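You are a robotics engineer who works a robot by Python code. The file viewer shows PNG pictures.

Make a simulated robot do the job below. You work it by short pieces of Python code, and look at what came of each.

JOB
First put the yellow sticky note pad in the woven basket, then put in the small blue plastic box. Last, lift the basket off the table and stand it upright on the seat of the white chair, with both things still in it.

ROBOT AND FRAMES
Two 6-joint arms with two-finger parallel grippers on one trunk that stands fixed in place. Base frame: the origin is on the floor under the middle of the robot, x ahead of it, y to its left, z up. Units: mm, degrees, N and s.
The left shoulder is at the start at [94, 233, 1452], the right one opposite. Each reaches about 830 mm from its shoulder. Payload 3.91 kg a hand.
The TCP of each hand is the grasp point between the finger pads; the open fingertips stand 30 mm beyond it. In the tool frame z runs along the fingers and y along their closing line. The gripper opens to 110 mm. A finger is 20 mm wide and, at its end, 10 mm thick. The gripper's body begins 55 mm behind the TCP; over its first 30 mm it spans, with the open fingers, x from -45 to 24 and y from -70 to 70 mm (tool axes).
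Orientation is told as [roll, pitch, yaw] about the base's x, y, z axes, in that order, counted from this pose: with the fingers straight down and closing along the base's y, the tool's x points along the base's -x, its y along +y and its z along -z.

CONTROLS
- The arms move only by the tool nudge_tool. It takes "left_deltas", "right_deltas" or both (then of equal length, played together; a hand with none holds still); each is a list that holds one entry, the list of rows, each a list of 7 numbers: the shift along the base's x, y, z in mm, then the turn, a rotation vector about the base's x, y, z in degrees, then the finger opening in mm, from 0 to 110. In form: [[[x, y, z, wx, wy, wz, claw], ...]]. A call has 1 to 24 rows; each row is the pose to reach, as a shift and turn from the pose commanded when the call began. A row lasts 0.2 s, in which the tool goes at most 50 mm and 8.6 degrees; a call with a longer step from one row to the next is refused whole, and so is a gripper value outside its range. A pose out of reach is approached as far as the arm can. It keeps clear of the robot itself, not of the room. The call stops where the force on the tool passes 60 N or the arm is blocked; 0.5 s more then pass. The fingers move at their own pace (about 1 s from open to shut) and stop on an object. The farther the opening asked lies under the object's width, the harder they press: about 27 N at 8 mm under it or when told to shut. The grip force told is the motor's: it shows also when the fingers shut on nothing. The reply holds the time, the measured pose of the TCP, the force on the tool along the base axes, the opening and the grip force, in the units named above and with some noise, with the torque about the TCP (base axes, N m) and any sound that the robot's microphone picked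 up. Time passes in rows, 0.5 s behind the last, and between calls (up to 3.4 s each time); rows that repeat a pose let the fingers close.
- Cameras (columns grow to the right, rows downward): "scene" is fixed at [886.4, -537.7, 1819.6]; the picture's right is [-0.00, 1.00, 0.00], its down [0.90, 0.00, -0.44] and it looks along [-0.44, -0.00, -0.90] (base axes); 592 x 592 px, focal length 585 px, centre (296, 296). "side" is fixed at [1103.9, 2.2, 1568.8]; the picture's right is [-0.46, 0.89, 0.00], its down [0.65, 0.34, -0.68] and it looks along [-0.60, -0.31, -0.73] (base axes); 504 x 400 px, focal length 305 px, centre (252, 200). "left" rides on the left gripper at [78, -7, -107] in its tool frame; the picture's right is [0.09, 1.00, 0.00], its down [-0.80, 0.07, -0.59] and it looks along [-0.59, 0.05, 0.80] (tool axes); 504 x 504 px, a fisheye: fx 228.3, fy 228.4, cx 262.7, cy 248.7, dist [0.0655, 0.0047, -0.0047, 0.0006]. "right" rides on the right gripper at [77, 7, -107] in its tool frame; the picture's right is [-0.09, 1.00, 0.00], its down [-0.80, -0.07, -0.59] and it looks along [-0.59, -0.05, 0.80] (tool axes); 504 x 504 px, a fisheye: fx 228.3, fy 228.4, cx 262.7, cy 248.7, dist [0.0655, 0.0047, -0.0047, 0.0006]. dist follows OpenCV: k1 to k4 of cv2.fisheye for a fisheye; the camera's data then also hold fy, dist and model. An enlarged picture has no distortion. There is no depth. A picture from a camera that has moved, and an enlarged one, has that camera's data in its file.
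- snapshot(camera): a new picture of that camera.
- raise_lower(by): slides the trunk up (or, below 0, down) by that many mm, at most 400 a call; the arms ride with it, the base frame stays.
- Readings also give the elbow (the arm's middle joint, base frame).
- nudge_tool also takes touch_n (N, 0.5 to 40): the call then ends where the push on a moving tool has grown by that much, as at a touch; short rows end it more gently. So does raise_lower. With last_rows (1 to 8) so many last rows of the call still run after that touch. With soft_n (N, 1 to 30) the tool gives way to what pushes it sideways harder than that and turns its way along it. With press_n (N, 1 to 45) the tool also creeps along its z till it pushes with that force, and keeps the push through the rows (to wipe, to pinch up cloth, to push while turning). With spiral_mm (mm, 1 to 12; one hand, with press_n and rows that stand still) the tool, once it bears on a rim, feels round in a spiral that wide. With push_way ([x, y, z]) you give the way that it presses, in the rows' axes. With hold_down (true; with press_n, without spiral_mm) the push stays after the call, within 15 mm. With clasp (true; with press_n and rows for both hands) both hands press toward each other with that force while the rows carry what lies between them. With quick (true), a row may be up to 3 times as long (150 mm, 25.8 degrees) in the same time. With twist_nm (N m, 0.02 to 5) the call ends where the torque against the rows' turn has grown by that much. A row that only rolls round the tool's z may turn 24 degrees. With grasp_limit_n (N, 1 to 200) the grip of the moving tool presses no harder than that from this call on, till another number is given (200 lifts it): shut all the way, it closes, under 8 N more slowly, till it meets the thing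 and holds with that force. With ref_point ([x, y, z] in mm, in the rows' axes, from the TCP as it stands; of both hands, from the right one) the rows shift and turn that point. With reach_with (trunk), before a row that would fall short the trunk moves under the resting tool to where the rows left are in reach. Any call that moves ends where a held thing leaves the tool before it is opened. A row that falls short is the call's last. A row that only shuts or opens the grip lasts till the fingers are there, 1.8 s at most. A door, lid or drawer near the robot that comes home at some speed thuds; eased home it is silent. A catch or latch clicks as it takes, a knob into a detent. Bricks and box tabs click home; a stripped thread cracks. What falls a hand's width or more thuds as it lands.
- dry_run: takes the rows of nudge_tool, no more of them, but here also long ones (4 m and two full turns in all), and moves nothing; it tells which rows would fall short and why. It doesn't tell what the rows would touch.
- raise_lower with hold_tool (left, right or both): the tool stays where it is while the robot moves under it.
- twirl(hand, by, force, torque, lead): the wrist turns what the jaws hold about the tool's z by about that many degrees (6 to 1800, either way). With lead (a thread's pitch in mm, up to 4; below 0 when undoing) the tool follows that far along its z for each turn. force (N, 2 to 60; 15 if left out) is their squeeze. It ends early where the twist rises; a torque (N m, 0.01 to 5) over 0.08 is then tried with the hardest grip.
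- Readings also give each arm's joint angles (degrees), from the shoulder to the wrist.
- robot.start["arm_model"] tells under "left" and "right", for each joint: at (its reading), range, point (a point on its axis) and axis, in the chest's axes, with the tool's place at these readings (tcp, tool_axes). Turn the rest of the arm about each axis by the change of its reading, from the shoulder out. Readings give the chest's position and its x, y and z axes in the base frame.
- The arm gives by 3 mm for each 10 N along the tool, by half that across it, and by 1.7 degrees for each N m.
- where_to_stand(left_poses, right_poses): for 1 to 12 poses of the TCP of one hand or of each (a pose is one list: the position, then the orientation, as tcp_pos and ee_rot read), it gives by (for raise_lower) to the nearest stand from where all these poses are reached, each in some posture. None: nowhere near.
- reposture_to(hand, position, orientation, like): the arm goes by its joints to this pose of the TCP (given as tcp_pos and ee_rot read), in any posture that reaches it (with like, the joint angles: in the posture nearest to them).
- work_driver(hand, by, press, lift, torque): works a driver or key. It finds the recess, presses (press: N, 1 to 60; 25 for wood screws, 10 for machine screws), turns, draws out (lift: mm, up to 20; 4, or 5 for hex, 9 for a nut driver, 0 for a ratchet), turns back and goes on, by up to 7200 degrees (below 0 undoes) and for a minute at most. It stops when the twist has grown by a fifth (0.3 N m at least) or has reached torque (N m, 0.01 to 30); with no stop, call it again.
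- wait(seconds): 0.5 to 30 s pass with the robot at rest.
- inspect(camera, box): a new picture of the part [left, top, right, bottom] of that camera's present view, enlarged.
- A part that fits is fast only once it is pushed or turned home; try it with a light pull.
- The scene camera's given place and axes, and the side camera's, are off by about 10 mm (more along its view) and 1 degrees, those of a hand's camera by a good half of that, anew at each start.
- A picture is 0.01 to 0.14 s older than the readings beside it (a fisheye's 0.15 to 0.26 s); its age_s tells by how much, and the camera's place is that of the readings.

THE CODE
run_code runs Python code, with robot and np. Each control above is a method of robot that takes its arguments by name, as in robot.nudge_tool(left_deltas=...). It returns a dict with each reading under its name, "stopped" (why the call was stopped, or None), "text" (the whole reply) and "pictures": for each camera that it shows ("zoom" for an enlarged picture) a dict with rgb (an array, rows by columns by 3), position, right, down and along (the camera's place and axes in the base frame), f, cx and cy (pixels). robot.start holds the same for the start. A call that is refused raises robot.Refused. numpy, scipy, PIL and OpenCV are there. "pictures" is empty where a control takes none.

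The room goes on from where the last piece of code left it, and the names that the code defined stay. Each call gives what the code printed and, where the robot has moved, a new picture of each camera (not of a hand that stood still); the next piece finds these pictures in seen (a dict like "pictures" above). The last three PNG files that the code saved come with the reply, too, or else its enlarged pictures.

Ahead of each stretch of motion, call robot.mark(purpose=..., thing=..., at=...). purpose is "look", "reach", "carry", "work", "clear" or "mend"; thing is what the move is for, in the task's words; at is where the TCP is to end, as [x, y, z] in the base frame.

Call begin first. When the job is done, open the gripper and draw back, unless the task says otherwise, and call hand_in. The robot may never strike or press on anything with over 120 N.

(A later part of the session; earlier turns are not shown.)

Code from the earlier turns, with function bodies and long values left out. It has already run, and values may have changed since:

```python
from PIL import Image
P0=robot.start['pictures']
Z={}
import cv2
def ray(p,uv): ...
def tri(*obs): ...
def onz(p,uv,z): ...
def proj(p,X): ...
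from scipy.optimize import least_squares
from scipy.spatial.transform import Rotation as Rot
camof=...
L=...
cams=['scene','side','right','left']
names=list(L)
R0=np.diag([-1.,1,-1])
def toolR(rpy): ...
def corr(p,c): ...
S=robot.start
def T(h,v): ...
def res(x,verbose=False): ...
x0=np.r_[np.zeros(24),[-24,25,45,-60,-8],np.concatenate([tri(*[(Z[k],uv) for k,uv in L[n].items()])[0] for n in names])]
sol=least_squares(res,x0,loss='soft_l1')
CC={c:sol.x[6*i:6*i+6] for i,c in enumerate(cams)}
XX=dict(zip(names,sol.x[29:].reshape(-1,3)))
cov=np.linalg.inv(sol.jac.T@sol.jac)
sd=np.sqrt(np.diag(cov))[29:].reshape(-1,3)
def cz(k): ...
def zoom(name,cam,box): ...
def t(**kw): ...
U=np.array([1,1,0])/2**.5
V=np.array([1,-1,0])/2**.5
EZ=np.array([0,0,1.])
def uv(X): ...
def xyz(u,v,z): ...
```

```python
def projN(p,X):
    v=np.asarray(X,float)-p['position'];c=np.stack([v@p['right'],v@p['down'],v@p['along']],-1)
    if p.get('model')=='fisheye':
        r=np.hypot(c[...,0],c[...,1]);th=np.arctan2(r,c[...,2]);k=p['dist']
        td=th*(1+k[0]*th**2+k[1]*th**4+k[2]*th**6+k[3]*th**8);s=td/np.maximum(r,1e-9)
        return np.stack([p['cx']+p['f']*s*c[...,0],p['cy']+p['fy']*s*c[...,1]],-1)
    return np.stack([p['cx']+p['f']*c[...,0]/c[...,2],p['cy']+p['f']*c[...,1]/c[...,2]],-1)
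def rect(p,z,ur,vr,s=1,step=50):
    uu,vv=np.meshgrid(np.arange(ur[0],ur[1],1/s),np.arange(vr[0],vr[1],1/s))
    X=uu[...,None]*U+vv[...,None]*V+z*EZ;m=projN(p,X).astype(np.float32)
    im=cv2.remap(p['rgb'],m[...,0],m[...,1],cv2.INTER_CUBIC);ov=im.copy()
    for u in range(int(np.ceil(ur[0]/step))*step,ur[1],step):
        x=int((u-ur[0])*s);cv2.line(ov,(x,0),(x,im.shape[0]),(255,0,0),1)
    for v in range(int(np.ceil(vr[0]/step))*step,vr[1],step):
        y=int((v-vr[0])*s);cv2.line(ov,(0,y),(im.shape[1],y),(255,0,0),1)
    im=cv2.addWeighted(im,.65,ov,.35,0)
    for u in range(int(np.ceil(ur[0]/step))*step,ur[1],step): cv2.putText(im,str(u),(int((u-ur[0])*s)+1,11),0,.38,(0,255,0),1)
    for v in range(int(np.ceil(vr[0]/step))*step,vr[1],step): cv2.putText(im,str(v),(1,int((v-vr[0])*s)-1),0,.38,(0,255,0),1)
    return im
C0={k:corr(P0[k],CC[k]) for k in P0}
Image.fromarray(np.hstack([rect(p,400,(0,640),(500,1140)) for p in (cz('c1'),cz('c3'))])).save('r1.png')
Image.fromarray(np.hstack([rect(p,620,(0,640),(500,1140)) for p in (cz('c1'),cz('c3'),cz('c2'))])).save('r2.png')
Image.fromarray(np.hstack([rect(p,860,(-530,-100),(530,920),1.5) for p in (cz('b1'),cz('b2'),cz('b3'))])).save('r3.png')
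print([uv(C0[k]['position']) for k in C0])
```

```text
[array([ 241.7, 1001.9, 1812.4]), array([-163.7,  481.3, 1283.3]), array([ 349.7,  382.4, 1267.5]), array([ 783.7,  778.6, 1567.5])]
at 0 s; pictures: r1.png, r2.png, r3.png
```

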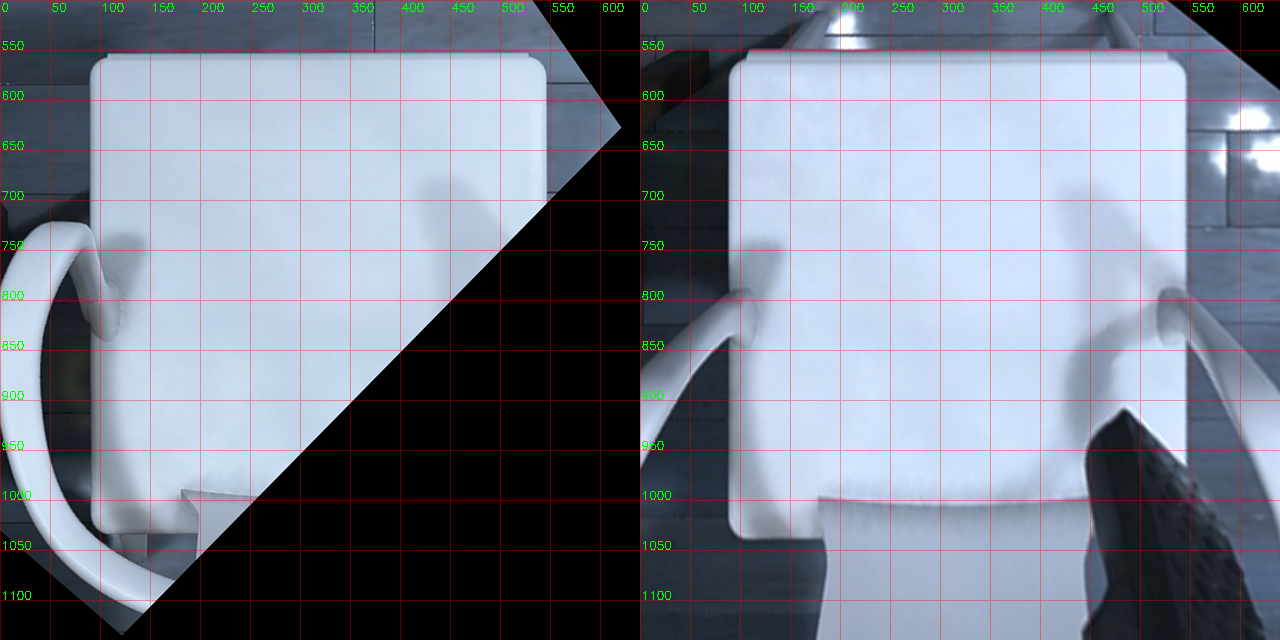

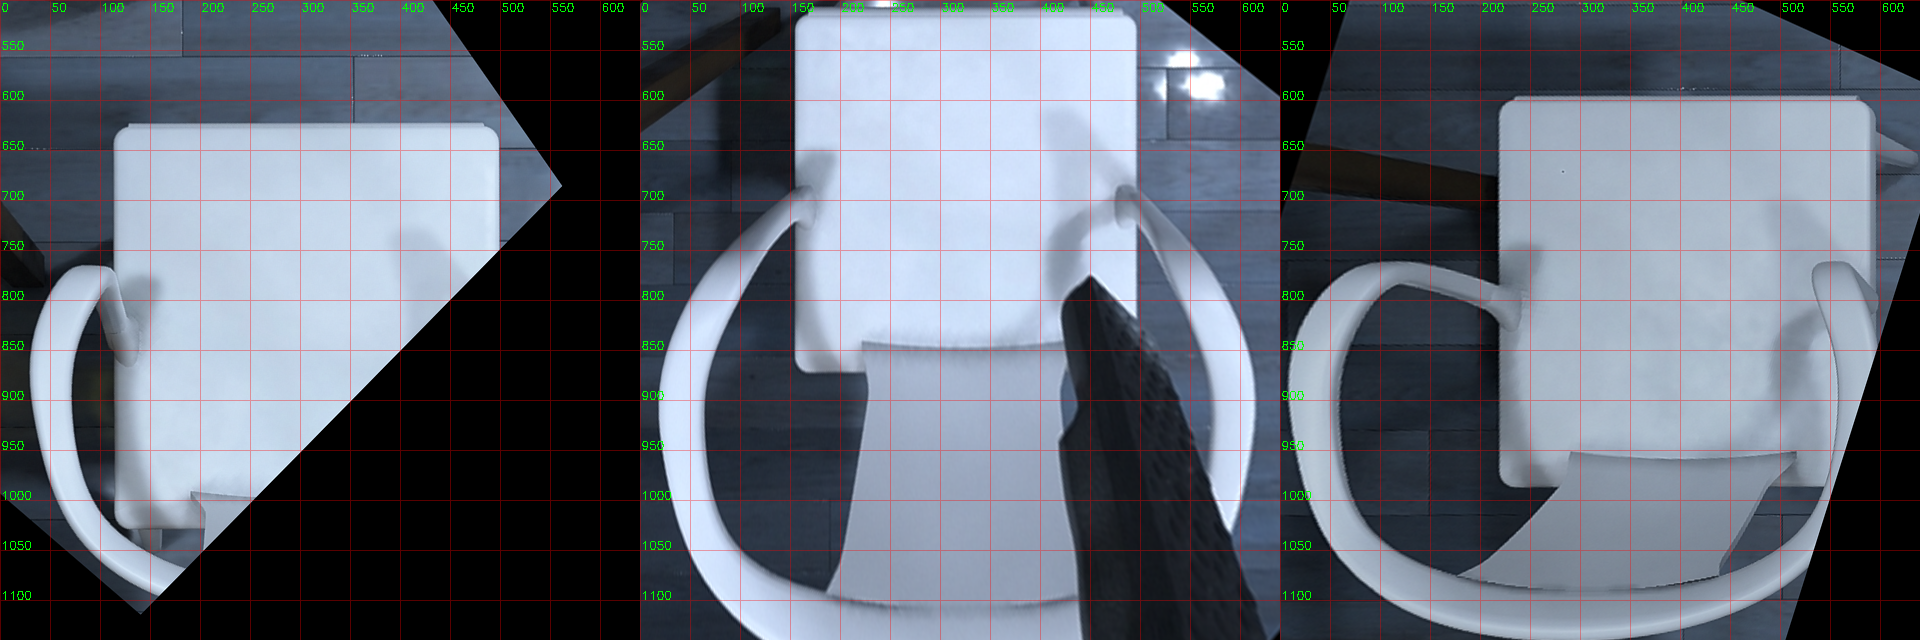

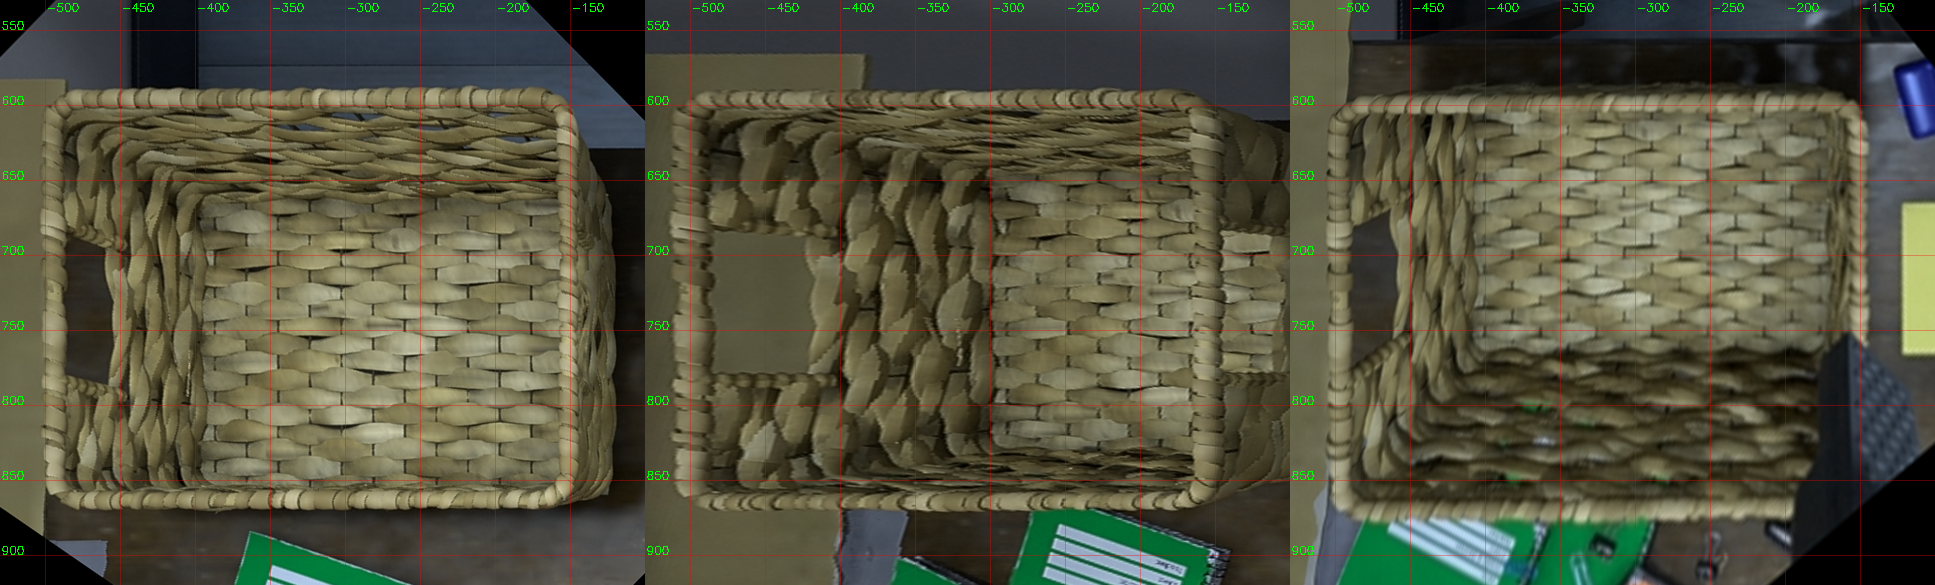

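```python
AM=S['arm_model']['right'];CH=np.array(S['chest position']);CA=np.array(S['chest axes']).T
def fk(q,dz=0,am=AM):
    Rm=np.eye(3);tt=np.zeros(3);pts=[]
    for i in range(7):
        p=np.array(am['point'][i]);a=np.array(am['axis'][i]);pts.append(Rm@p+tt)
        if np.linalg.norm(a)>0:
            Ri=Rot.from_rotvec(a/np.linalg.norm(a)*np.radians(q[i]-am['at'][i])).as_matrix()
            tt=Rm@(p-Ri@p)+tt;Rm=Rm@Ri
    tcp=Rm@np.array(am['tcp'])+tt;Rt=Rm@np.array(am['tool_axes']).T
    c=CH+dz*EZ
    return CA@tcp+c,CA@Rt,np.array(pts)@CA.T+c
idx=[0,1,3,4,5,6];rg=np.array(AM['range'])[idx]
def ik(p,Rt,q0,dz):
    def f(x):
        q=np.zeros(7);q[idx]=x;a,b,_=fk(q,dz)
        return np.r_[a-p,300*Rot.from_matrix(b@Rt.T).as_rotvec()]
    s=least_squares(f,np.clip(np.array(q0)[idx],rg[:,0]+.01,rg[:,1]-.01),bounds=(rg[:,0],rg[:,1]));q=np.zeros(7);q[idx]=s.x
    return q,np.linalg.norm(s.fun)
def rv(a,d): return Rot.from_rotvec(np.array(a,float)/np.linalg.norm(a)*np.radians(d)).as_matrix()
def rpy(Rt): return Rot.from_matrix(Rt@R0.T).as_euler('xyz',degrees=True)
Rpad=toolR([0,0,-45]);Rb0=toolR([0,0,-118.7]);Rbox=rv(Rb0[:,1],-15)@Rb0
Rbk=rv(U,8)@toolR([0,0,-135]);Rbk2=rv(U,14)@toolR([0,0,-135])
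print(uv(Rbox[:,2])*100,uv(Rbk[:,2])*100)
def sim(W,q,p,Rt,dz):
    for name,p1,R1,dz1 in W:
        w=Rot.from_matrix(R1@Rt.T).as_rotvec();em=0;jm=0
        for s in np.linspace(0,1,11)[1:]:
            q2,e=ik(p+(p1-p)*s,Rot.from_rotvec(w*s).as_matrix()@Rt,q,dz+(dz1-dz)*s);em=max(em,e);jm=max(jm,np.abs(q2-q).max());q=q2
        p,Rt,dz=p1,R1,dz1;pts=fk(q,dz)[2]
        print(name,q,'err',round(em,1),'step',round(jm),'elbow uv',uv(pts[3]),'wrist uv',uv(pts[5]))
W=[('over pad',xyz(-70,780,1169),Rpad,0),('low',xyz(-70,780,869),Rpad,-300),('pad',xyz(-70,780,768),Rpad,-300),('up',xyz(-70,780,935),Rpad,-300),('overb',xyz(-280,715,935),Rpad,-300),('in',xyz(-280,715,778),Rpad,-300),('up',xyz(-280,715,935),Rpad,-300),
('overbox',xyz(-70,620,935),Rbox,-300),('box',xyz(-90,625,770),Rbox,-300),('up',xyz(-80,625,935),Rbox,-300),('ob',xyz(-385,710,935),Rbox,-300),('in',xyz(-385,710,780),Rbox,-300),('up',xyz(-385,710,930),Rbox,-300),('orim',xyz(-323,590,930),Rbk,-300),('rim',xyz(-323,600,826),Rbk,-300),('lift',xyz(-323,600,890),Rbk2,-300),('mid',xyz(0,600,890),Rbk2,-300),('ochair',xyz(318,595,890),Rbk2,-300),('down',xyz(318,595,540),Rbk2,-650),('down',xyz(318,595,490),Rbk2,-650)]
sim(W,np.array(S['right_joint angles']),np.array(S['right_tcp_pos']),toolR(S['right_ee_rot']),0)
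print('wall',uv(onz(C0['scene'],(225,172),0)),uv(onz(C0['scene'],(445,10),0)),uv(onz(C0['scene'],(520,45),0)))
```

```text
[-24.8   7.3 -96.6] [  0.  -13.9 -99. ]
over pad [  28.9   57.6    0.    65.8   51.7 -104.1   31.4] err 0.0 step 20 elbow uv [-204.9  529.3 1300.3] wrist uv [ -70.  780. 1359.]
low [  28.9   57.6    0.    65.8   51.7 -104.1   31.4] err 0.0 step 0 elbow uv [-204.9  529.3 1000.3] wrist uv [ -70.  780. 1059.]
pad [ 26.4  50.    0.   55.9  45.  -92.4  25.9] err 0.0 step 1 elbow uv [-184.1  512.6  959.9] wrist uv [-70. 780. 958.]
up [  33.3   61.8    0.    68.5   55.  -111.1   33.4] err 0.0 step 2 elbow uv [-207.6  541.8 1031.2] wrist uv [ -70.  780. 1125.]
overb [-34.8 107.2   0.   72.3 119.6 -65.4  16.7] err 15.1 step 14 elbow uv [-335.8  472.7 1238.2] wrist uv [-276.3  731.3 1119.6]
in [-11.3  74.2   0.   68.6  79.5 -74.2  20.7] err 9.2 step 13 elbow uv [-360.1  448.  1050.4] wrist uv [-280.  715.  968.]
up [-34.8 107.2   0.   72.3 119.6 -65.4  16.7] err 15.1 step 13 elbow uv [-335.8  472.7 1238.2] wrist uv [-276.3  731.3 1119.6]
overbox [-45.1 147.    0.  109.7 118.7 -39.9 138.8] err 21.9 step 15 elbow uv [-137.5  491.4 1362.8] wrist uv [ -26.3  605.7 1119.8]
box [-66.  147.    0.  107.8 103.1 -17.6 151. ] err 69.3 step 3 elbow uv [-122.1  531.2 1295.2] wrist uv [ -84.8  595.2 1014. ]
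up [-45.3 145.6   0.  108.7 117.9 -40.9 138. ] err 56.7 step 4 elbow uv [-145.4  493.3 1359.3] wrist uv [ -32.9  611.3 1118.6]
ob [-44.5 107.3   0.   63.9 112.2 -61.8  86. ] err 39.0 step 14 elbow uv [-337.6  471.7 1235.8] wrist uv [-336.4  731.8 1105.9]
in [-21.4  78.2   0.   66.1  72.6 -66.9  93.9] err 26.4 step 15 elbow uv [-381.8  432.8 1078.4] wrist uv [-337.9  696.2  963.6]
up [-45.3 107.3   0.   64.6 112.4 -60.7  86.4] err 30.8 step 16 elbow uv [-337.8  471.6 1235.6] wrist uv [-336.4  729.4 1101.3]
orim [-48.2 107.2   0.   73.  129.3 -69.1  98.7] err 89.9 step 2 elbow uv [-338.6  471.2 1234.8] wrist uv [-313.8  707.6 1067.5]
rim [-62.  107.2   0.   84.6 130.8 -43.7  99.9] err 84.0 step 3 elbow uv [-342.   468.8 1232. ] wrist uv [-321.4  641.9  999.3]
lift [-53.  107.2   0.   76.  131.6 -65.1  97.7] err 46.0 step 2 elbow uv [-339.7  470.4 1233.7] wrist uv [-319.2  690.1 1044.4]
mid [-52.9 147.    0.  103.  164.  -37.  113.6] err 42.4 step 15 elbow uv [-129.4  507.9 1339.3] wrist uv [ -44.7  633.  1091. ]
ochair [-34.6 147.    0.  117.9 164.  -23.1 124. ] err 304.6 step 2 elbow uv [-152.7  466.1 1390.6] wrist uv [  -8.7  567.2 1159.2]
down [-34.6 147.    0.  117.9 164.  -23.1 124. ] err 304.6 step 0 elbow uv [-152.7  466.1 1040.6] wrist uv [ -8.7 567.2 809.2]
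down [-38.8 147.    0.  118.8 164.  -18.8 121.9] err 320.9 step 0 elbow uv [-146.1  476.4 1030.2] wrist uv [-16.1 564.1 785.4]
wall [-972.3  181.5    0. ] [ -965.3 -1157.2     0. ] [ -588.8 -1216.3    -0. ]
at 0 s; pictures: none, as the robot has not moved
```

```python
import time
def ikall(p,Rt,dz):
    # analytic-ish: wrist centre first, then wrist joints
    out=[]
    for q0 in ([20,50,0,60,50,-90,30],[-20,90,0,100,80,-60,60],[-30,50,0,80,50,-40,100],[40,20,0,70,20,-100,100]):
        q,e=ik(p,Rt,q0,dz)
        if e<.5 and not any(np.abs(q-o).max()<2 for o in out): out.append(q)
        if out: break
    return out
t0=time.time()
for name,p1,R1,_ in W[2:18]:
    print(name,uv(p1))
    for dz in (0,-60,-120,-180,-220,-260,-300):
        o=ikall(p1,R1,dz)
        if o: print('    ',dz,*o)
print(time.time()-t0)
```

```text
pad [-70. 780. 768.]
     -180 [ 33.7  41.    0.   25.3  38.  -71.3  13. ]
     -220 [ 28.9  43.9   0.   40.1  40.  -80.3  19. ]
     -260 [ 27.   46.9   0.   49.3  42.4 -86.9  22.8]
     -300 [ 26.4  50.    0.   55.9  45.  -92.4  25.9]
up [-70. 780. 935.]
     0 [ 37.8  40.1   0.   15.3  37.4 -66.1   9.1]
     -60 [ 28.4  44.5   0.   42.   40.4 -81.6  19.7]
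     -120 [ 26.5  49.    0.   53.9  44.2 -90.7  25. ]
     -180 [ 27.   53.6   0.   61.5  48.2 -98.1  28.8]
     -220 [  28.3   56.6    0.    64.9   50.9 -102.6   30.8]
     -260 [  30.4   59.3    0.    67.2   53.2 -106.9   32.4]
     -300 [  33.3   61.8    0.    68.5   55.  -111.1   33.4]
overb [-280.  715.  935.]
     0 [  3.4  54.8   0.   42.3  62.2 -67.3   4.9]
     -60 [ -3.6  62.1   0.   56.6  68.  -72.1  13.3]
     -120 [ -9.1  70.6   0.   65.9  75.9 -74.1  19.1]
     -180 [-15.1  80.7   0.   72.1  86.2 -73.4  22.7]
     -220 [-20.8  89.    0.   74.8  95.4 -70.6  23.5]
     -260 [-35.  103.1   0.   76.  114.1 -61.   19.8]
in [-280.  715.  778.]
     -120 [ 10.5  50.8   0.   27.6  59.9 -62.1  -3.6]
     -180 [  0.4  57.5   0.   48.6  64.2 -69.5   8.6]
     -220 [ -3.9  62.5   0.   57.1  68.4 -72.3  13.7]
     -260 [ -7.6  68.1   0.   63.6  73.5 -73.8  17.7]
     -300 [-11.3  74.2   0.   68.6  79.5 -74.2  20.7]
up [-280.  715.  935.]
     0 [  3.4  54.8   0.   42.3  62.2 -67.3   4.9]
     -60 [ -3.6  62.1   0.   56.6  68.  -72.1  13.3]
     -120 [ -9.1  70.6   0.   65.9  75.9 -74.1  19.1]
     -180 [-15.1  80.7   0.   72.1  86.2 -73.4  22.7]
     -220 [-20.8  89.    0.   74.8  95.4 -70.6  23.5]
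     -260 [-35.  103.1   0.   76.  114.1 -61.   19.8]
overbox [-70. 620. 935.]
     0 [  4.   31.8   0.   82.   18.2 -93.6 115.4]
     -60 [   3.7   36.9    0.    92.2   23.9 -102.8  118.8]
     -120 [   4.7   43.     0.   100.2   31.3 -110.7  123.4]
box [-90. 625. 770.]
     0 [ 16.9  23.7   0.   30.1  11.8 -55.  107.1]
     -60 [  8.   26.8   0.   56.3  13.8 -72.4 110.2]
     -120 [  4.   30.7   0.   72.3  17.2 -84.3 112.7]
     -180 [  2.2  35.5   0.   84.4  22.  -94.2 115.8]
     -220 [   1.9   39.3    0.    91.1   26.1 -100.   118.4]
     -260 [   2.1   43.5    0.    96.8   31.  -105.1  121.4]
     -300 [   2.9   48.2    0.   101.6   36.8 -109.5  124.9]
up [-80. 625. 935.]
     0 [  3.6  33.1   0.   81.3  19.6 -92.6 115. ]
     -60 [   3.1   38.4    0.    91.5   25.3 -101.6  118.6]
     -120 [   3.9   44.8    0.    99.6   32.9 -109.2  123.2]
     -180 [   5.9   52.     0.   105.7   42.4 -115.   128.8]
ob [-385.  710.  935.]
     0 [ -0.8  56.8   0.   37.3  52.6 -59.6  78.4]
     -60 [-10.   64.6   0.   53.1  59.  -65.5  86.7]
     -120 [-17.8  73.7   0.   63.   67.9 -67.4  92.2]
     -180 [-27.6  85.4   0.   69.5  80.7 -64.6  95.7]
     -220 [-40.2  97.1   0.   72.1  95.9 -57.   95.6]
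in [-385.  710.  780.]
     -120 [  9.   52.7   0.   18.8  50.6 -52.2  68.4]
     -180 [ -5.1  59.9   0.   45.   54.9 -62.6  82.4]
     -220 [-10.7  65.3   0.   54.1  59.6 -65.8  87.2]
     -260 [-15.8  71.3   0.   60.9  65.4 -67.3  91. ]
     -300 [-21.4  78.2   0.   66.1  72.6 -66.9  93.9]
up [-385.  710.  930.]
     0 [  0.2  56.2   0.   35.4  52.2 -58.8  77.4]
     -60 [ -9.3  63.9   0.   52.1  58.3 -65.2  86.1]
     -120 [-17.2  72.9   0.   62.3  67.1 -67.4  91.8]
     -180 [-26.6  84.2   0.   69.1  79.4 -65.1  95.5]
     -220 [-37.8  95.1   0.   71.8  93.1 -58.6  95.9]
orim [-323.  590.  930.]
     0 [-21.3  58.3   0.   66.7  72.  -66.9 105.1]
     -60 [-29.4  68.4   0.   77.4  80.9 -65.5 111.5]
     -120 [-40.4  82.3   0.   85.3  94.6 -58.2 114.6]
rim [-323.  600.  826.]
     0 [ -1.4  45.5   0.   30.1  64.  -59.7  83.5]
     -60 [-13.1  52.3   0.   53.4  67.2 -66.   97.2]
     -120 [-21.3  60.5   0.   67.4  73.8 -68.  105.6]
     -180 [-29.5  71.    0.   77.5  83.5 -66.  111.4]
     -220 [-36.7  80.    0.   82.6  92.5 -61.4 113.4]
     -260 [-49.   93.5   0.   86.5 108.3 -51.1 111.3]
lift [-323.  600.  890.]
     0 [ -8.5  52.2   0.   47.1  67.2 -72.8  93.5]
     -60 [-17.   60.    0.   62.3  74.5 -75.7 102.1]
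     -120 [-24.9  69.8   0.   72.8  84.3 -74.8 108.1]
     -180 [-35.3  82.8   0.   80.3  98.3 -68.8 110.6]
     -220 [-49.8  97.5   0.   83.6 116.8 -57.6 106.3]
mid [ -0. 600. 890.]
     0 [ 13.5  28.5   0.   61.5  36.7 -89.5 123.9]
     -60 [ 11.5  32.4   0.   74.6  41.  -98.9 130.2]
     -120 [  11.4   37.     0.    84.6   47.  -106.5  136.6]
     -180 [  12.7   42.3    0.    92.2   54.5 -112.7  143.4]
ochair [318. 595. 890.]
     -120 [ 58.3   8.1   0.   18.7  21.7 -85.7 135.9]
     -180 [  54.     9.1    0.    39.3   22.1 -101.3  141.1]
     -220 [  54.4    9.9    0.    46.2   23.3 -108.3  143.4]
     -260 [  55.9   10.8    0.    51.    24.8 -114.2  145.6]
4.325899600982666
at 0 s; pictures: none, as the robot has not moved
```

```python
from scipy.ndimage import gaussian_filter1d
last=dict(S)
def cur(h='right'): return np.array(last[h+'_tcp_pos']),toolR(last[h+'_ee_rot'])
def plan(wps,g0,start=None,vmax=42,wmax=7.2,blend=25,n=None,h='right'):
    """wps: (pos,R,grip) waypoints; rounded corners, eased ends; returns rows and poses"""
    p0,Ra=start or cur(h)
    K=np.array([np.r_[0,0,0,0,0,0,g0]]+[np.r_[p-p0,np.degrees(Rot.from_matrix(Rt@Ra.T).as_rotvec()),g] for p,Rt,g in wps])
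    d=np.diff(K,axis=0);c=np.maximum(np.maximum(np.linalg.norm(d[:,:3],axis=1)/vmax,np.linalg.norm(d[:,3:6],axis=1)/wmax),1e-3)
    s=np.r_[0,np.cumsum(c)];N=600;ss=np.linspace(0,s[-1],N)
    D=np.stack([np.interp(ss,s,K[:,j]) for j in range(7)],1)
    if len(wps)>1 and blend:
        E=np.vstack([2*D[0]-D[:0:-1],D,2*D[-1]-D[-2::-1]]);D=gaussian_filter1d(E,blend/vmax/s[-1]*N,axis=0)[N-1:2*N-1]
    n=n or int(np.ceil(s[-1]+1.6))
    w=np.minimum(1,np.minimum(np.arange(n)+1,n-np.arange(n))/2.5);tq=np.cumsum(w)/w.sum()*s[-1]
    rows=np.stack([np.interp(tq,ss,D[:,j]) for j in range(7)],1);rows[-1]=K[-1];rows[:,6]=np.clip(rows[:,6],0,110)
    poses=[(p0+r[:3],Rot.from_rotvec(np.radians(r[3:6])).as_matrix()@Ra) for r in rows]
    return np.round(rows,2).tolist(),poses
def show(r):
    last.update({k:v for k,v in r.items() if k!='pictures'})
    print('t',r['t'],'stopped',r['stopped'],'uv',uv(np.array(last['right_tcp_pos'])))
    print('\n'.join(l for l in r['text'].split('\n') if not l.startswith(('left_','chest axes','t:'))))
    return r
def go(wps,g0,kw={},**k):
    rows,_=plan(wps,g0,**k);return show(robot.nudge_tool(right_deltas=[rows],**kw))
padc=np.mean([XX['pad'+c] for c in 'ABCD'],0);print(uv(padc))
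rows,_=plan([(np.r_[padc[:2],1055],Rpad,96)],110)
print(robot.dry_run(right_deltas=[rows])['text'])
robot.mark(purpose='reach',thing='yellow sticky note pad',at=[float(padc[0]),float(padc[1]),768])
show(robot.nudge_tool(right_deltas=[rows]))
show(robot.raise_lower(by=-195));
```

```text
[-70.4 779.8 743.5]
every row is in reach
t 2.8 stopped None uv [ -72.5  778.  1057.6]
right_tcp_pos: [498.9, -601.4, 1057.6]
right_ee_rot: [-0.1, 0.3, -44.9]
right_ft_force: [-0.2, -0.9, 0.2]
right_torque: [0.0, 0.01, -0.04]
right_grip_width: 97.0
right_gripper_force: 0.0
right_joint angles: [24.4, 50.0, 0.0, 58.1, 45.7, -92.2, 26.9]
right_elbow: [221.0, -492.4, 1252.8]
right joints allow a turn about the tool's z of: [140.0, -190.0]
trunk travel left (down, up): [-940.0, 0.0]
chest position: [6.2, -3.5, 1444.0]
t 5.6 stopped None uv [-73.  777.8 863.5]
right_tcp_pos: [498.4, -601.6, 863.5]
right_ee_rot: [-0.1, 0.2, -44.9]
right_ft_force: [0.0, 0.4, -1.0]
right_torque: [-0.03, -0.02, 0.01]
right_grip_width: 97.0
right_gripper_force: 0.1
right_joint angles: [24.6, 50.1, 0.0, 58.0, 45.7, -92.3, 26.9]
right_elbow: [222.3, -493.4, 1058.9]
trunk travel left (down, up): [-745.0, 195.0]
chest position: [5.2, -2.5, 1248.7]
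at 6 s; pictures: scene, right, left, side
```

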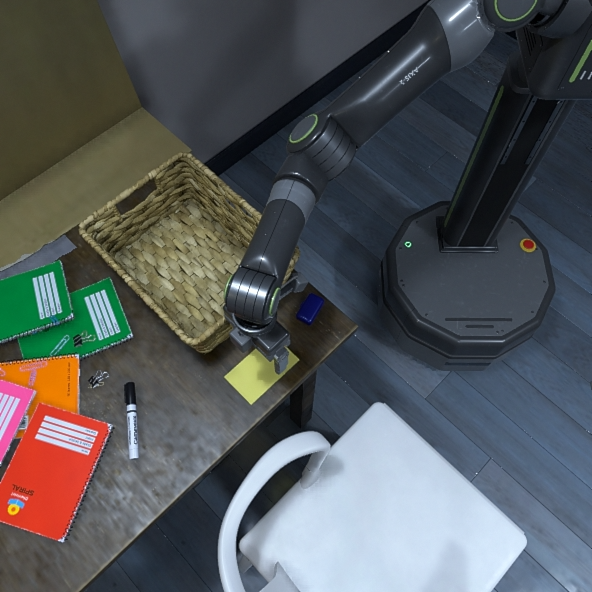

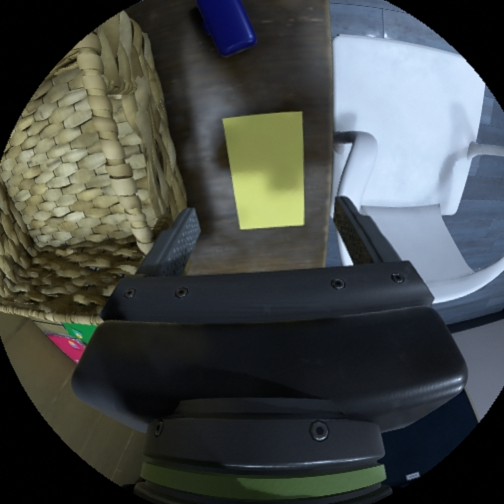

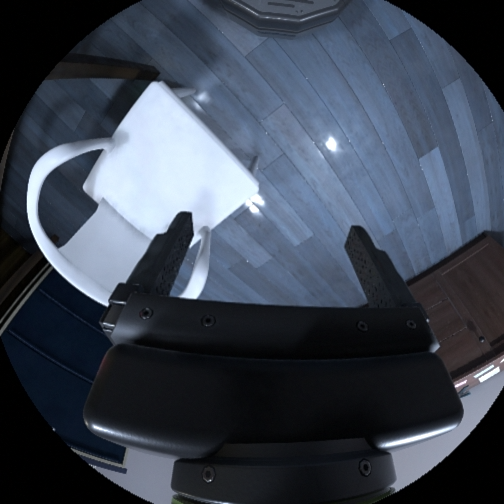

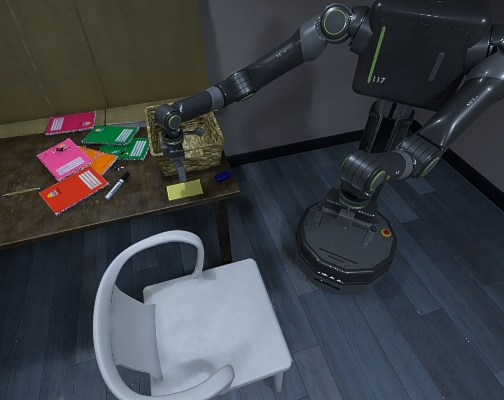

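```python
S1=dict(last)
zoom('j1','right',[175,85,365,275]);zoom('j2','right',[60,0,300,240]);zoom('j3','scene',[200,280,330,410])
for c in 'ABCD': print(proj(cz('j1'),XX['pad'+c]))
p,Rt=cur()
for s in(-1,1): print(proj(cz('j1'),p+Rt@np.array([9,s*48.5,30])))
C1=corr(seen['right'],CC['right'])
print([uv(onz(C1,q,864)) for q in [(103,60),(112,105),(132,170),(150,235)]])
```

```text
[136.4 140. ]
[325.6 120.8]
[319.6 394. ]
[183.3 403.6]
[ 83.2 360.4]
[387.5 337.8]
[array([-141.3,  664. ,  864. ]), array([-141.8,  687.6,  864. ]), array([-140.8,  723.7,  864. ]), array([-144.5,  766.1,  864. ])]
at 6 s; pictures: j1.png, j2.png, j3.png
```

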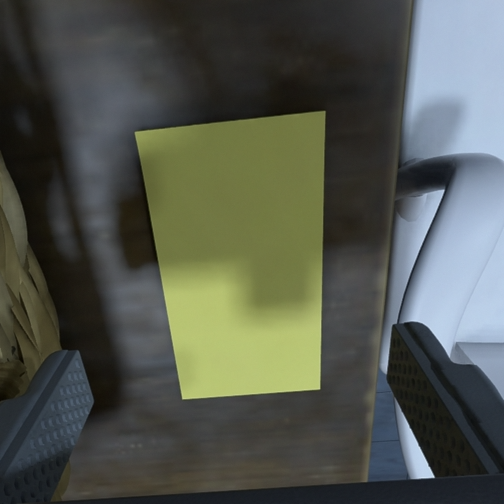

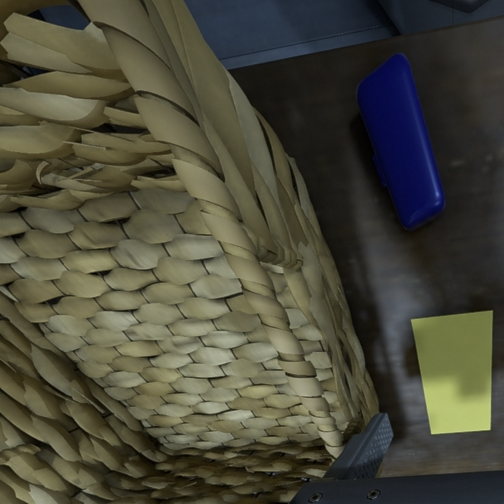

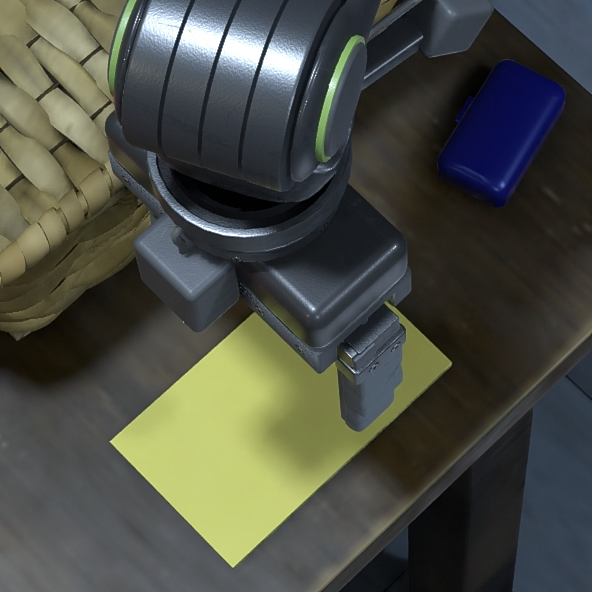

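```python
for c,q in zip('ABCD',[(135,132),(325.5,111),(320,389),(183,399)]): L['pad'+c]['j1']=q
res0=res
def res1(x,verbose=False):
    r=list(res0(x,verbose));c=x[12:18];p=np.array(S1['right_tcp_pos']);Rt=toolR(S1['right_ee_rot'])
    e=np.mean([proj(corr(Z['j1'],c),p+Rt@np.array([9.2,s*50,30]))-q for s,q in((-1,(79,351)),(1,(392,325)))],0)
    return np.r_[r,e/3]
sol=least_squares(res1,sol.x,loss='soft_l1')
CC={c:sol.x[6*i:6*i+6] for i,c in enumerate(cams)};XX=dict(zip(names,sol.x[29:].reshape(-1,3)))
print(sol.cost,CC)
padc=np.mean([XX['pad'+c] for c in 'ABCD'],0);print(uv(padc),uv(XX['tcorner']))
assert abs(uv(padc)[0]+70.4)<3 and abs(padc[2]-743.5)<5
pu,pv,pz=uv(padc)
go([(xyz(pu+1,pv,pz+37),Rpad,96)],96,vmax=28)
if not last['stopped']:
    show(robot.nudge_tool(right_deltas=[[[0,0,-2*i,0,0,0,96] for i in range(1,12)]],touch_n=3))
```

```text
15.42769982089116 {'scene': array([-0.2, -1.5,  9.6,  0.5,  0.2, -0.3]), 'side': array([ 0.3,  2.9,  0. , -0.2, -0.2, -0.2]), 'right': array([ 1.3,  6.4, -4.2,  0. , -0.6, -0.4]), 'left': array([-4.4, -4.3, -1.4,  0.2, -0.3, -0.2])}
[-70.  779.4 744.2] [ -2.9 580.  737.3]
t 7.1 stopped None uv [-67.7 780.2 780.1]
right_tcp_pos: [503.8, -599.5, 780.1]
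right_ee_rot: [-0.1, -0.2, -44.9]
right_ft_force: [0.0, 0.0, 0.1]
right_torque: [0.0, -0.03, -0.02]
right_grip_width: 97.0
right_gripper_force: 0.1
right_joint angles: [27.5, 43.4, 0.0, 41.8, 39.8, -79.6, 19.8]
right_elbow: [246.1, -464.3, 1038.5]
right joints allow a turn about the tool's z of: [150.0, -190.0]
trunk travel left (down, up): [-745.0, 195.0]
chest position: [5.6, -2.6, 1248.6]
t 9.0 stopped stopped in row 7 (right hand): the force on the tool changed by as much as was asked; the commanded pose now lies on the row's line, as far along as the tool got uv [-68.2 779.2 770.3]
right_tcp_pos: [502.8, -599.2, 770.3]
right_ee_rot: [0.0, -0.2, -44.9]
right_ft_force: [-1.0, 0.6, 0.2]
right_torque: [0.03, -0.01, 0.01]
right_grip_width: 97.0
right_gripper_force: 0.2
right_joint angles: [28.5, 42.6, 0.0, 38.4, 39.3, -77.5, 18.4]
right_elbow: [254.8, -457.4, 1040.8]
right joints allow a turn about the tool's z of: [150.0, -190.0]
trunk travel left (down, up): [-745.0, 195.0]
chest position: [5.6, -2.5, 1248.6]
stopped in row 7 (right hand): the force on the tool changed by as much as was asked; the commanded pose now lies on the row's line, as far along as the tool got
at 9 s; pictures: scene, right, side
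```

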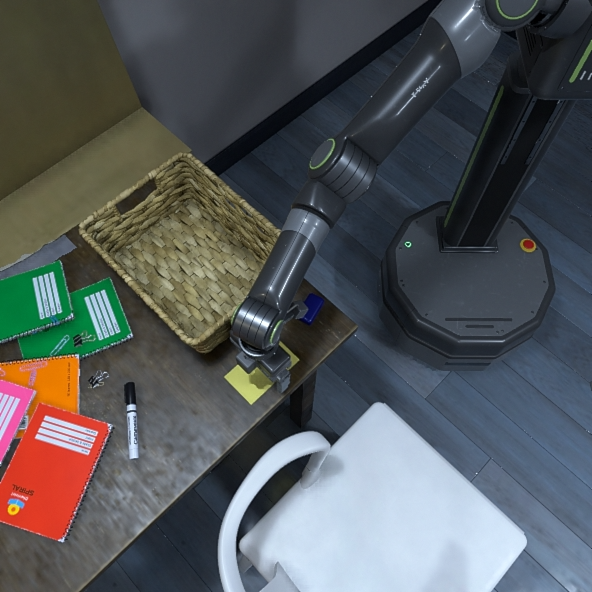

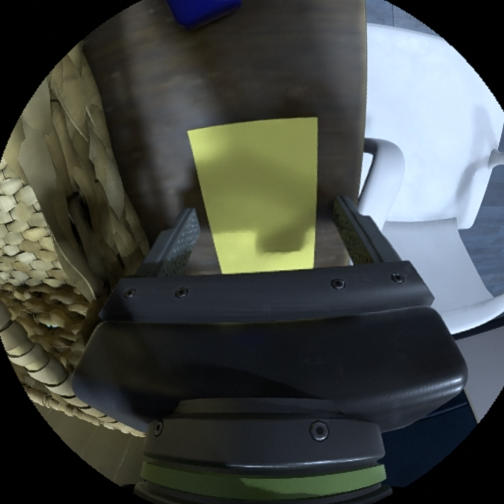

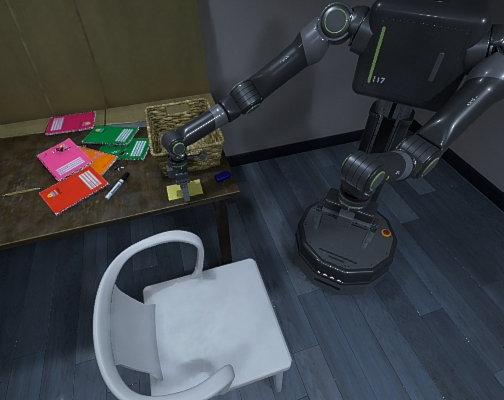

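```python
show(robot.nudge_tool(right_deltas=[[[0,0,0,0,0,0,62]]],grasp_limit_n=14))
zoom('k1','side',[160,165,215,209]);zoom('k2','right',[170,110,370,310]);zoom('k3','scene',[220,330,310,420]);
```

```text
t 10.6 stopped None uv [-69.2 780.2 771.5]
right_tcp_pos: [502.8, -600.6, 771.5]
right_ee_rot: [0.2, -0.1, -45.1]
right_ft_force: [0.6, -0.9, 1.6]
right_mean force: [-0.13, 0.07, 0.86]
right_torque: [-0.09, -0.03, -0.01]
right_grip_width: 75.7
right_gripper_force: 14.7
right_joint angles: [28.7, 42.7, 0.0, 38.0, 39.6, -77.3, 18.4]
right_elbow: [253.9, -458.4, 1040.9]
right joints allow a turn about the tool's z of: [150.0, -190.0]
trunk travel left (down, up): [-745.0, 195.0]
chest position: [5.4, -2.4, 1248.7]
at 11 s; pictures: scene, right, side, k1.png, k2.png, k3.png
```

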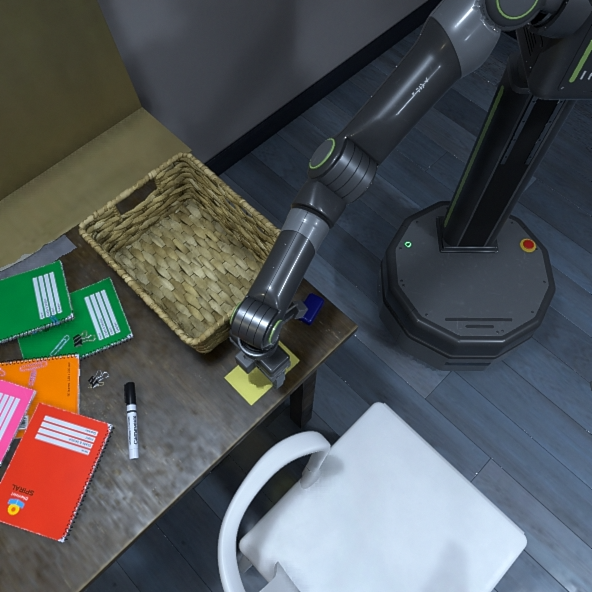

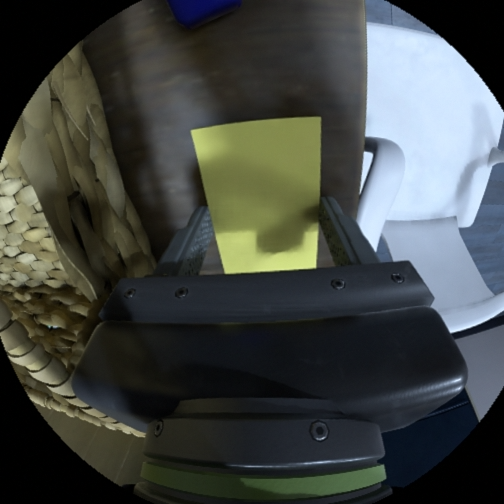

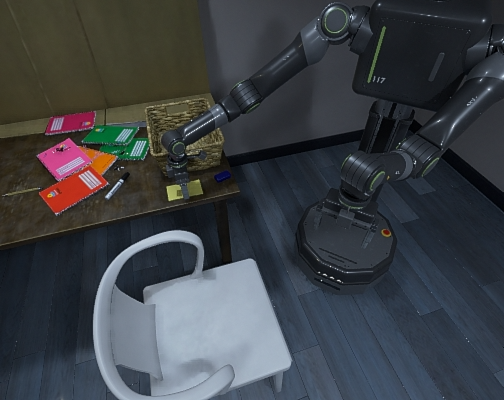

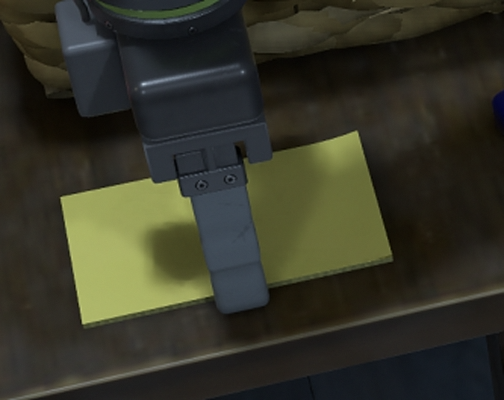

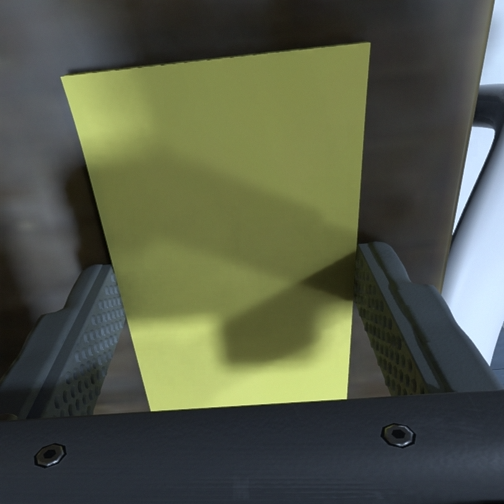

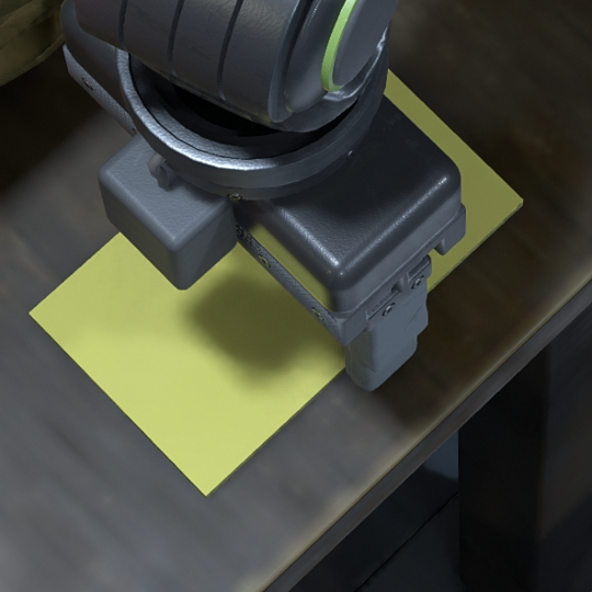

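```python
robot.mark(purpose='carry',thing='yellow sticky note pad',at=xyz(-275,730,783).tolist())
go([(xyz(-64,780,940),Rpad,62),(xyz(-265,732,935),Rpad,62),(xyz(-275,730,805),Rpad,62)],62,vmax=36,blend=22);
```

```text
t 14.2 stopped None uv [-273.7  730.7  804.4]
right_tcp_pos: [323.1, -710.2, 804.4]
right_ee_rot: [0.0, 0.0, -45.1]
right_ft_force: [0.8, 0.2, -1.3]
right_torque: [-0.01, -0.02, -0.03]
right_grip_width: 75.7
right_gripper_force: 13.5
right_joint angles: [-1.4, 62.4, 0.0, 55.4, 67.4, -73.2, 13.1]
right_elbow: [94.6, -544.1, 1087.3]
right joints allow a turn about the tool's z of: [160.0, -180.0]
trunk travel left (down, up): [-745.0, 195.0]
chest position: [5.0, -4.9, 1249.2]
at 14 s; pictures: scene, right, side
```

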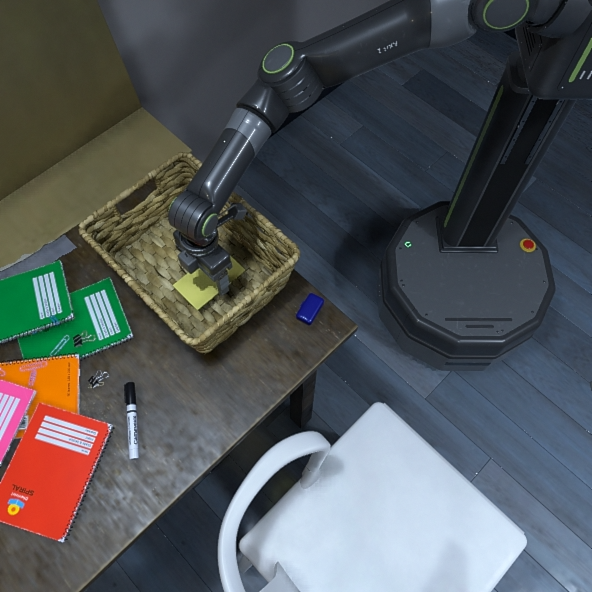

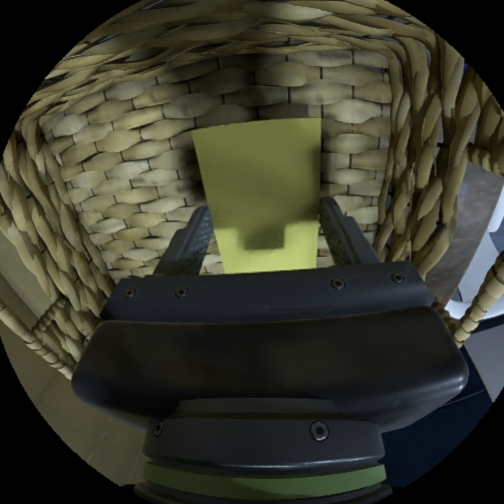

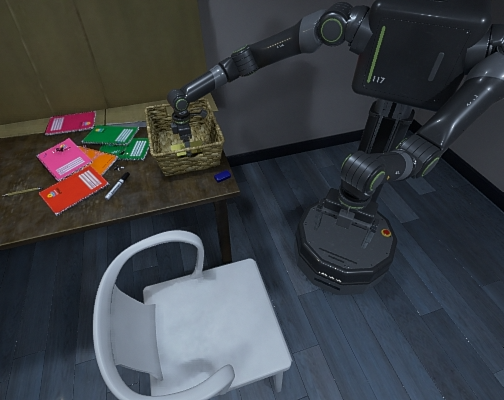

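```python
show(robot.nudge_tool(right_deltas=[[[0,0,-3*i,0,0,0,62] for i in range(1,13)]],touch_n=2.5))
if last['stopped'] and last['right_tcp_pos'][2]<793:
    robot.mark(purpose='clear',thing='yellow sticky note pad',at=list(map(float,last['right_tcp_pos'])))
    show(robot.nudge_tool(right_deltas=[[[0,0,0,0,0,0,90]]]))
```

```text
t 16.6 stopped stopped in row 10 (right hand): the force on the tool changed by as much as was asked; the commanded pose now lies on the row's line, as far along as the tool got uv [-275.5  729.2  779.1]
right_tcp_pos: [320.8, -710.4, 779.1]
right_ee_rot: [0.0, -0.1, -45.1]
right_ft_force: [0.1, -0.7, 0.9]
right_torque: [-0.02, 0.01, -0.01]
right_grip_width: 75.7
right_gripper_force: 14.5
right_joint angles: [0.8, 59.4, 0.0, 50.7, 64.9, -71.4, 10.3]
right_elbow: [104.8, -537.3, 1071.8]
right joints allow a turn about the tool's z of: [160.0, -180.0]
trunk travel left (down, up): [-745.0, 195.0]
chest position: [4.8, -4.7, 1249.2]
stopped in row 10 (right hand): the force on the tool changed by as much as was asked; the commanded pose now lies on the row's line, as far along as the tool got
t 17.6 stopped None uv [-273.1  728.9  780.1]
right_tcp_pos: [322.3, -708.5, 780.1]
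right_ee_rot: [0.0, 0.1, -45.1]
right_ft_force: [-0.3, 0.2, -0.8]
right_mean force: [0.09, -0.24, 0.7]
right_torque: [0.03, 0.02, -0.02]
right_grip_width: 89.6
right_gripper_force: 0.1
right_joint angles: [0.8, 59.3, 0.0, 50.8, 64.8, -71.6, 10.4]
right_elbow: [105.3, -538.9, 1072.4]
right joints allow a turn about the tool's z of: [160.0, -180.0]
trunk travel left (down, up): [-745.0, 195.0]
chest position: [4.9, -4.6, 1249.2]
at 18 s; pictures: scene, right, side
```

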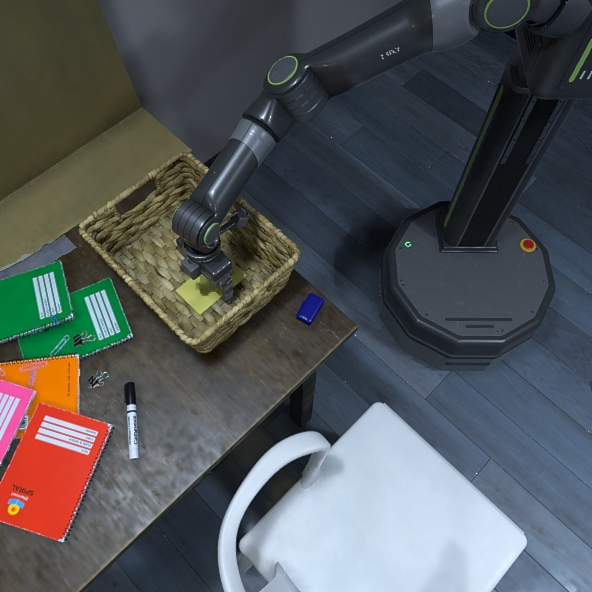

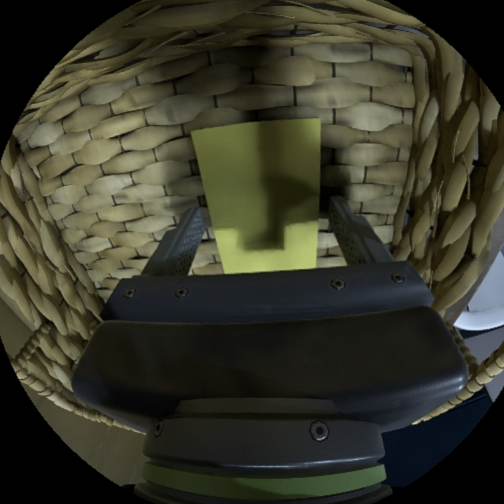

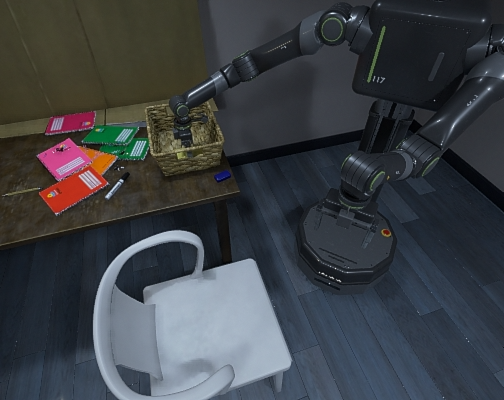

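```python
Rbox=rv(Rb0[:,1],-12)@Rb0
Q=np.array([onz(cz('h1'),p,755) for p in [(295,140),(443,208),(298,455),(150,378)]]);boxc=Q.mean(0);print(boxc)
gb=np.r_[boxc[:2],774]+4.2*Rb0[:,0]
pre=gb-62*Rbox[:,2]
wps=[(xyz(-274,729,825),Rpad,90),(xyz(-265,725,938),toolR([0,0,-65]),90),(xyz(-72,655,932),toolR([0,0,-112]),86),(pre,Rbox,84)]
rows,poses=plan(wps,90,blend=20)
for p,Rt in poses: print(uv(p),rpy(Rt))
d=robot.dry_run(right_deltas=[rows])['text'];print(d)
if d.startswith('every row'):
    robot.mark(purpose='reach',thing='small blue plastic box',at=gb.tolist())
    show(robot.nudge_tool(right_deltas=[rows]))
```

```text
[ 377.1 -507.9  755. ]
[-273.3  728.9  796.2] [ -0.    0.1 -45.2]
[-273.1  728.6  828. ] [ -0.    0.  -46.7]
[-270.6  727.5  867.2] [ -0.    0.  -52.5]
[-267.3  726.   905.7] [ -0.    0.  -59.4]
[-256.8  722.1  933. ] [ -0.    0.  -66.3]
[-231.5  712.8  936.9] [ -0.    0.  -73.2]
[-203.2  702.6  936.1] [ -0.   0. -80.]
[-174.9  692.3  935.2] [ -0.    0.  -86.9]
[-146.6  682.   934.3] [ -0.    0.  -93.8]
[-118.3  671.8  933.4] [  -0.     0.  -100.7]
[-90.7 661.4 931.7] [  -0.    -0.1 -107.5]
[-74.6 650.  915.6] [  -0.1   -2.  -112.6]
[-74.2 636.9 880.2] [  -0.2   -6.4 -115.5]
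[-75.4 626.3 849.8] [  -0.1  -10.1 -117.6]
[-76.  621.  834.6] [   0.   -12.  -118.7]
every row is in reach
t 20.9 stopped None uv [-77.2 620.4 832.5]
right_tcp_pos: [384.1, -493.3, 832.5]
right_ee_rot: [-0.3, -12.4, -118.5]
right_ft_force: [-0.2, 1.0, 0.6]
right_torque: [-0.01, 0.01, 0.04]
right_grip_width: 83.9
right_gripper_force: 0.1
right_joint angles: [2.1, 43.0, 0.0, 98.5, 33.1, -105.1, 122.8]
right_elbow: [111.7, -470.8, 992.6]
right joints allow a turn about the tool's z of: [50.0, -290.0]
trunk travel left (down, up): [-745.0, 195.0]
chest position: [5.4, -3.0, 1249.0]
at 21 s; pictures: scene, right, side
```

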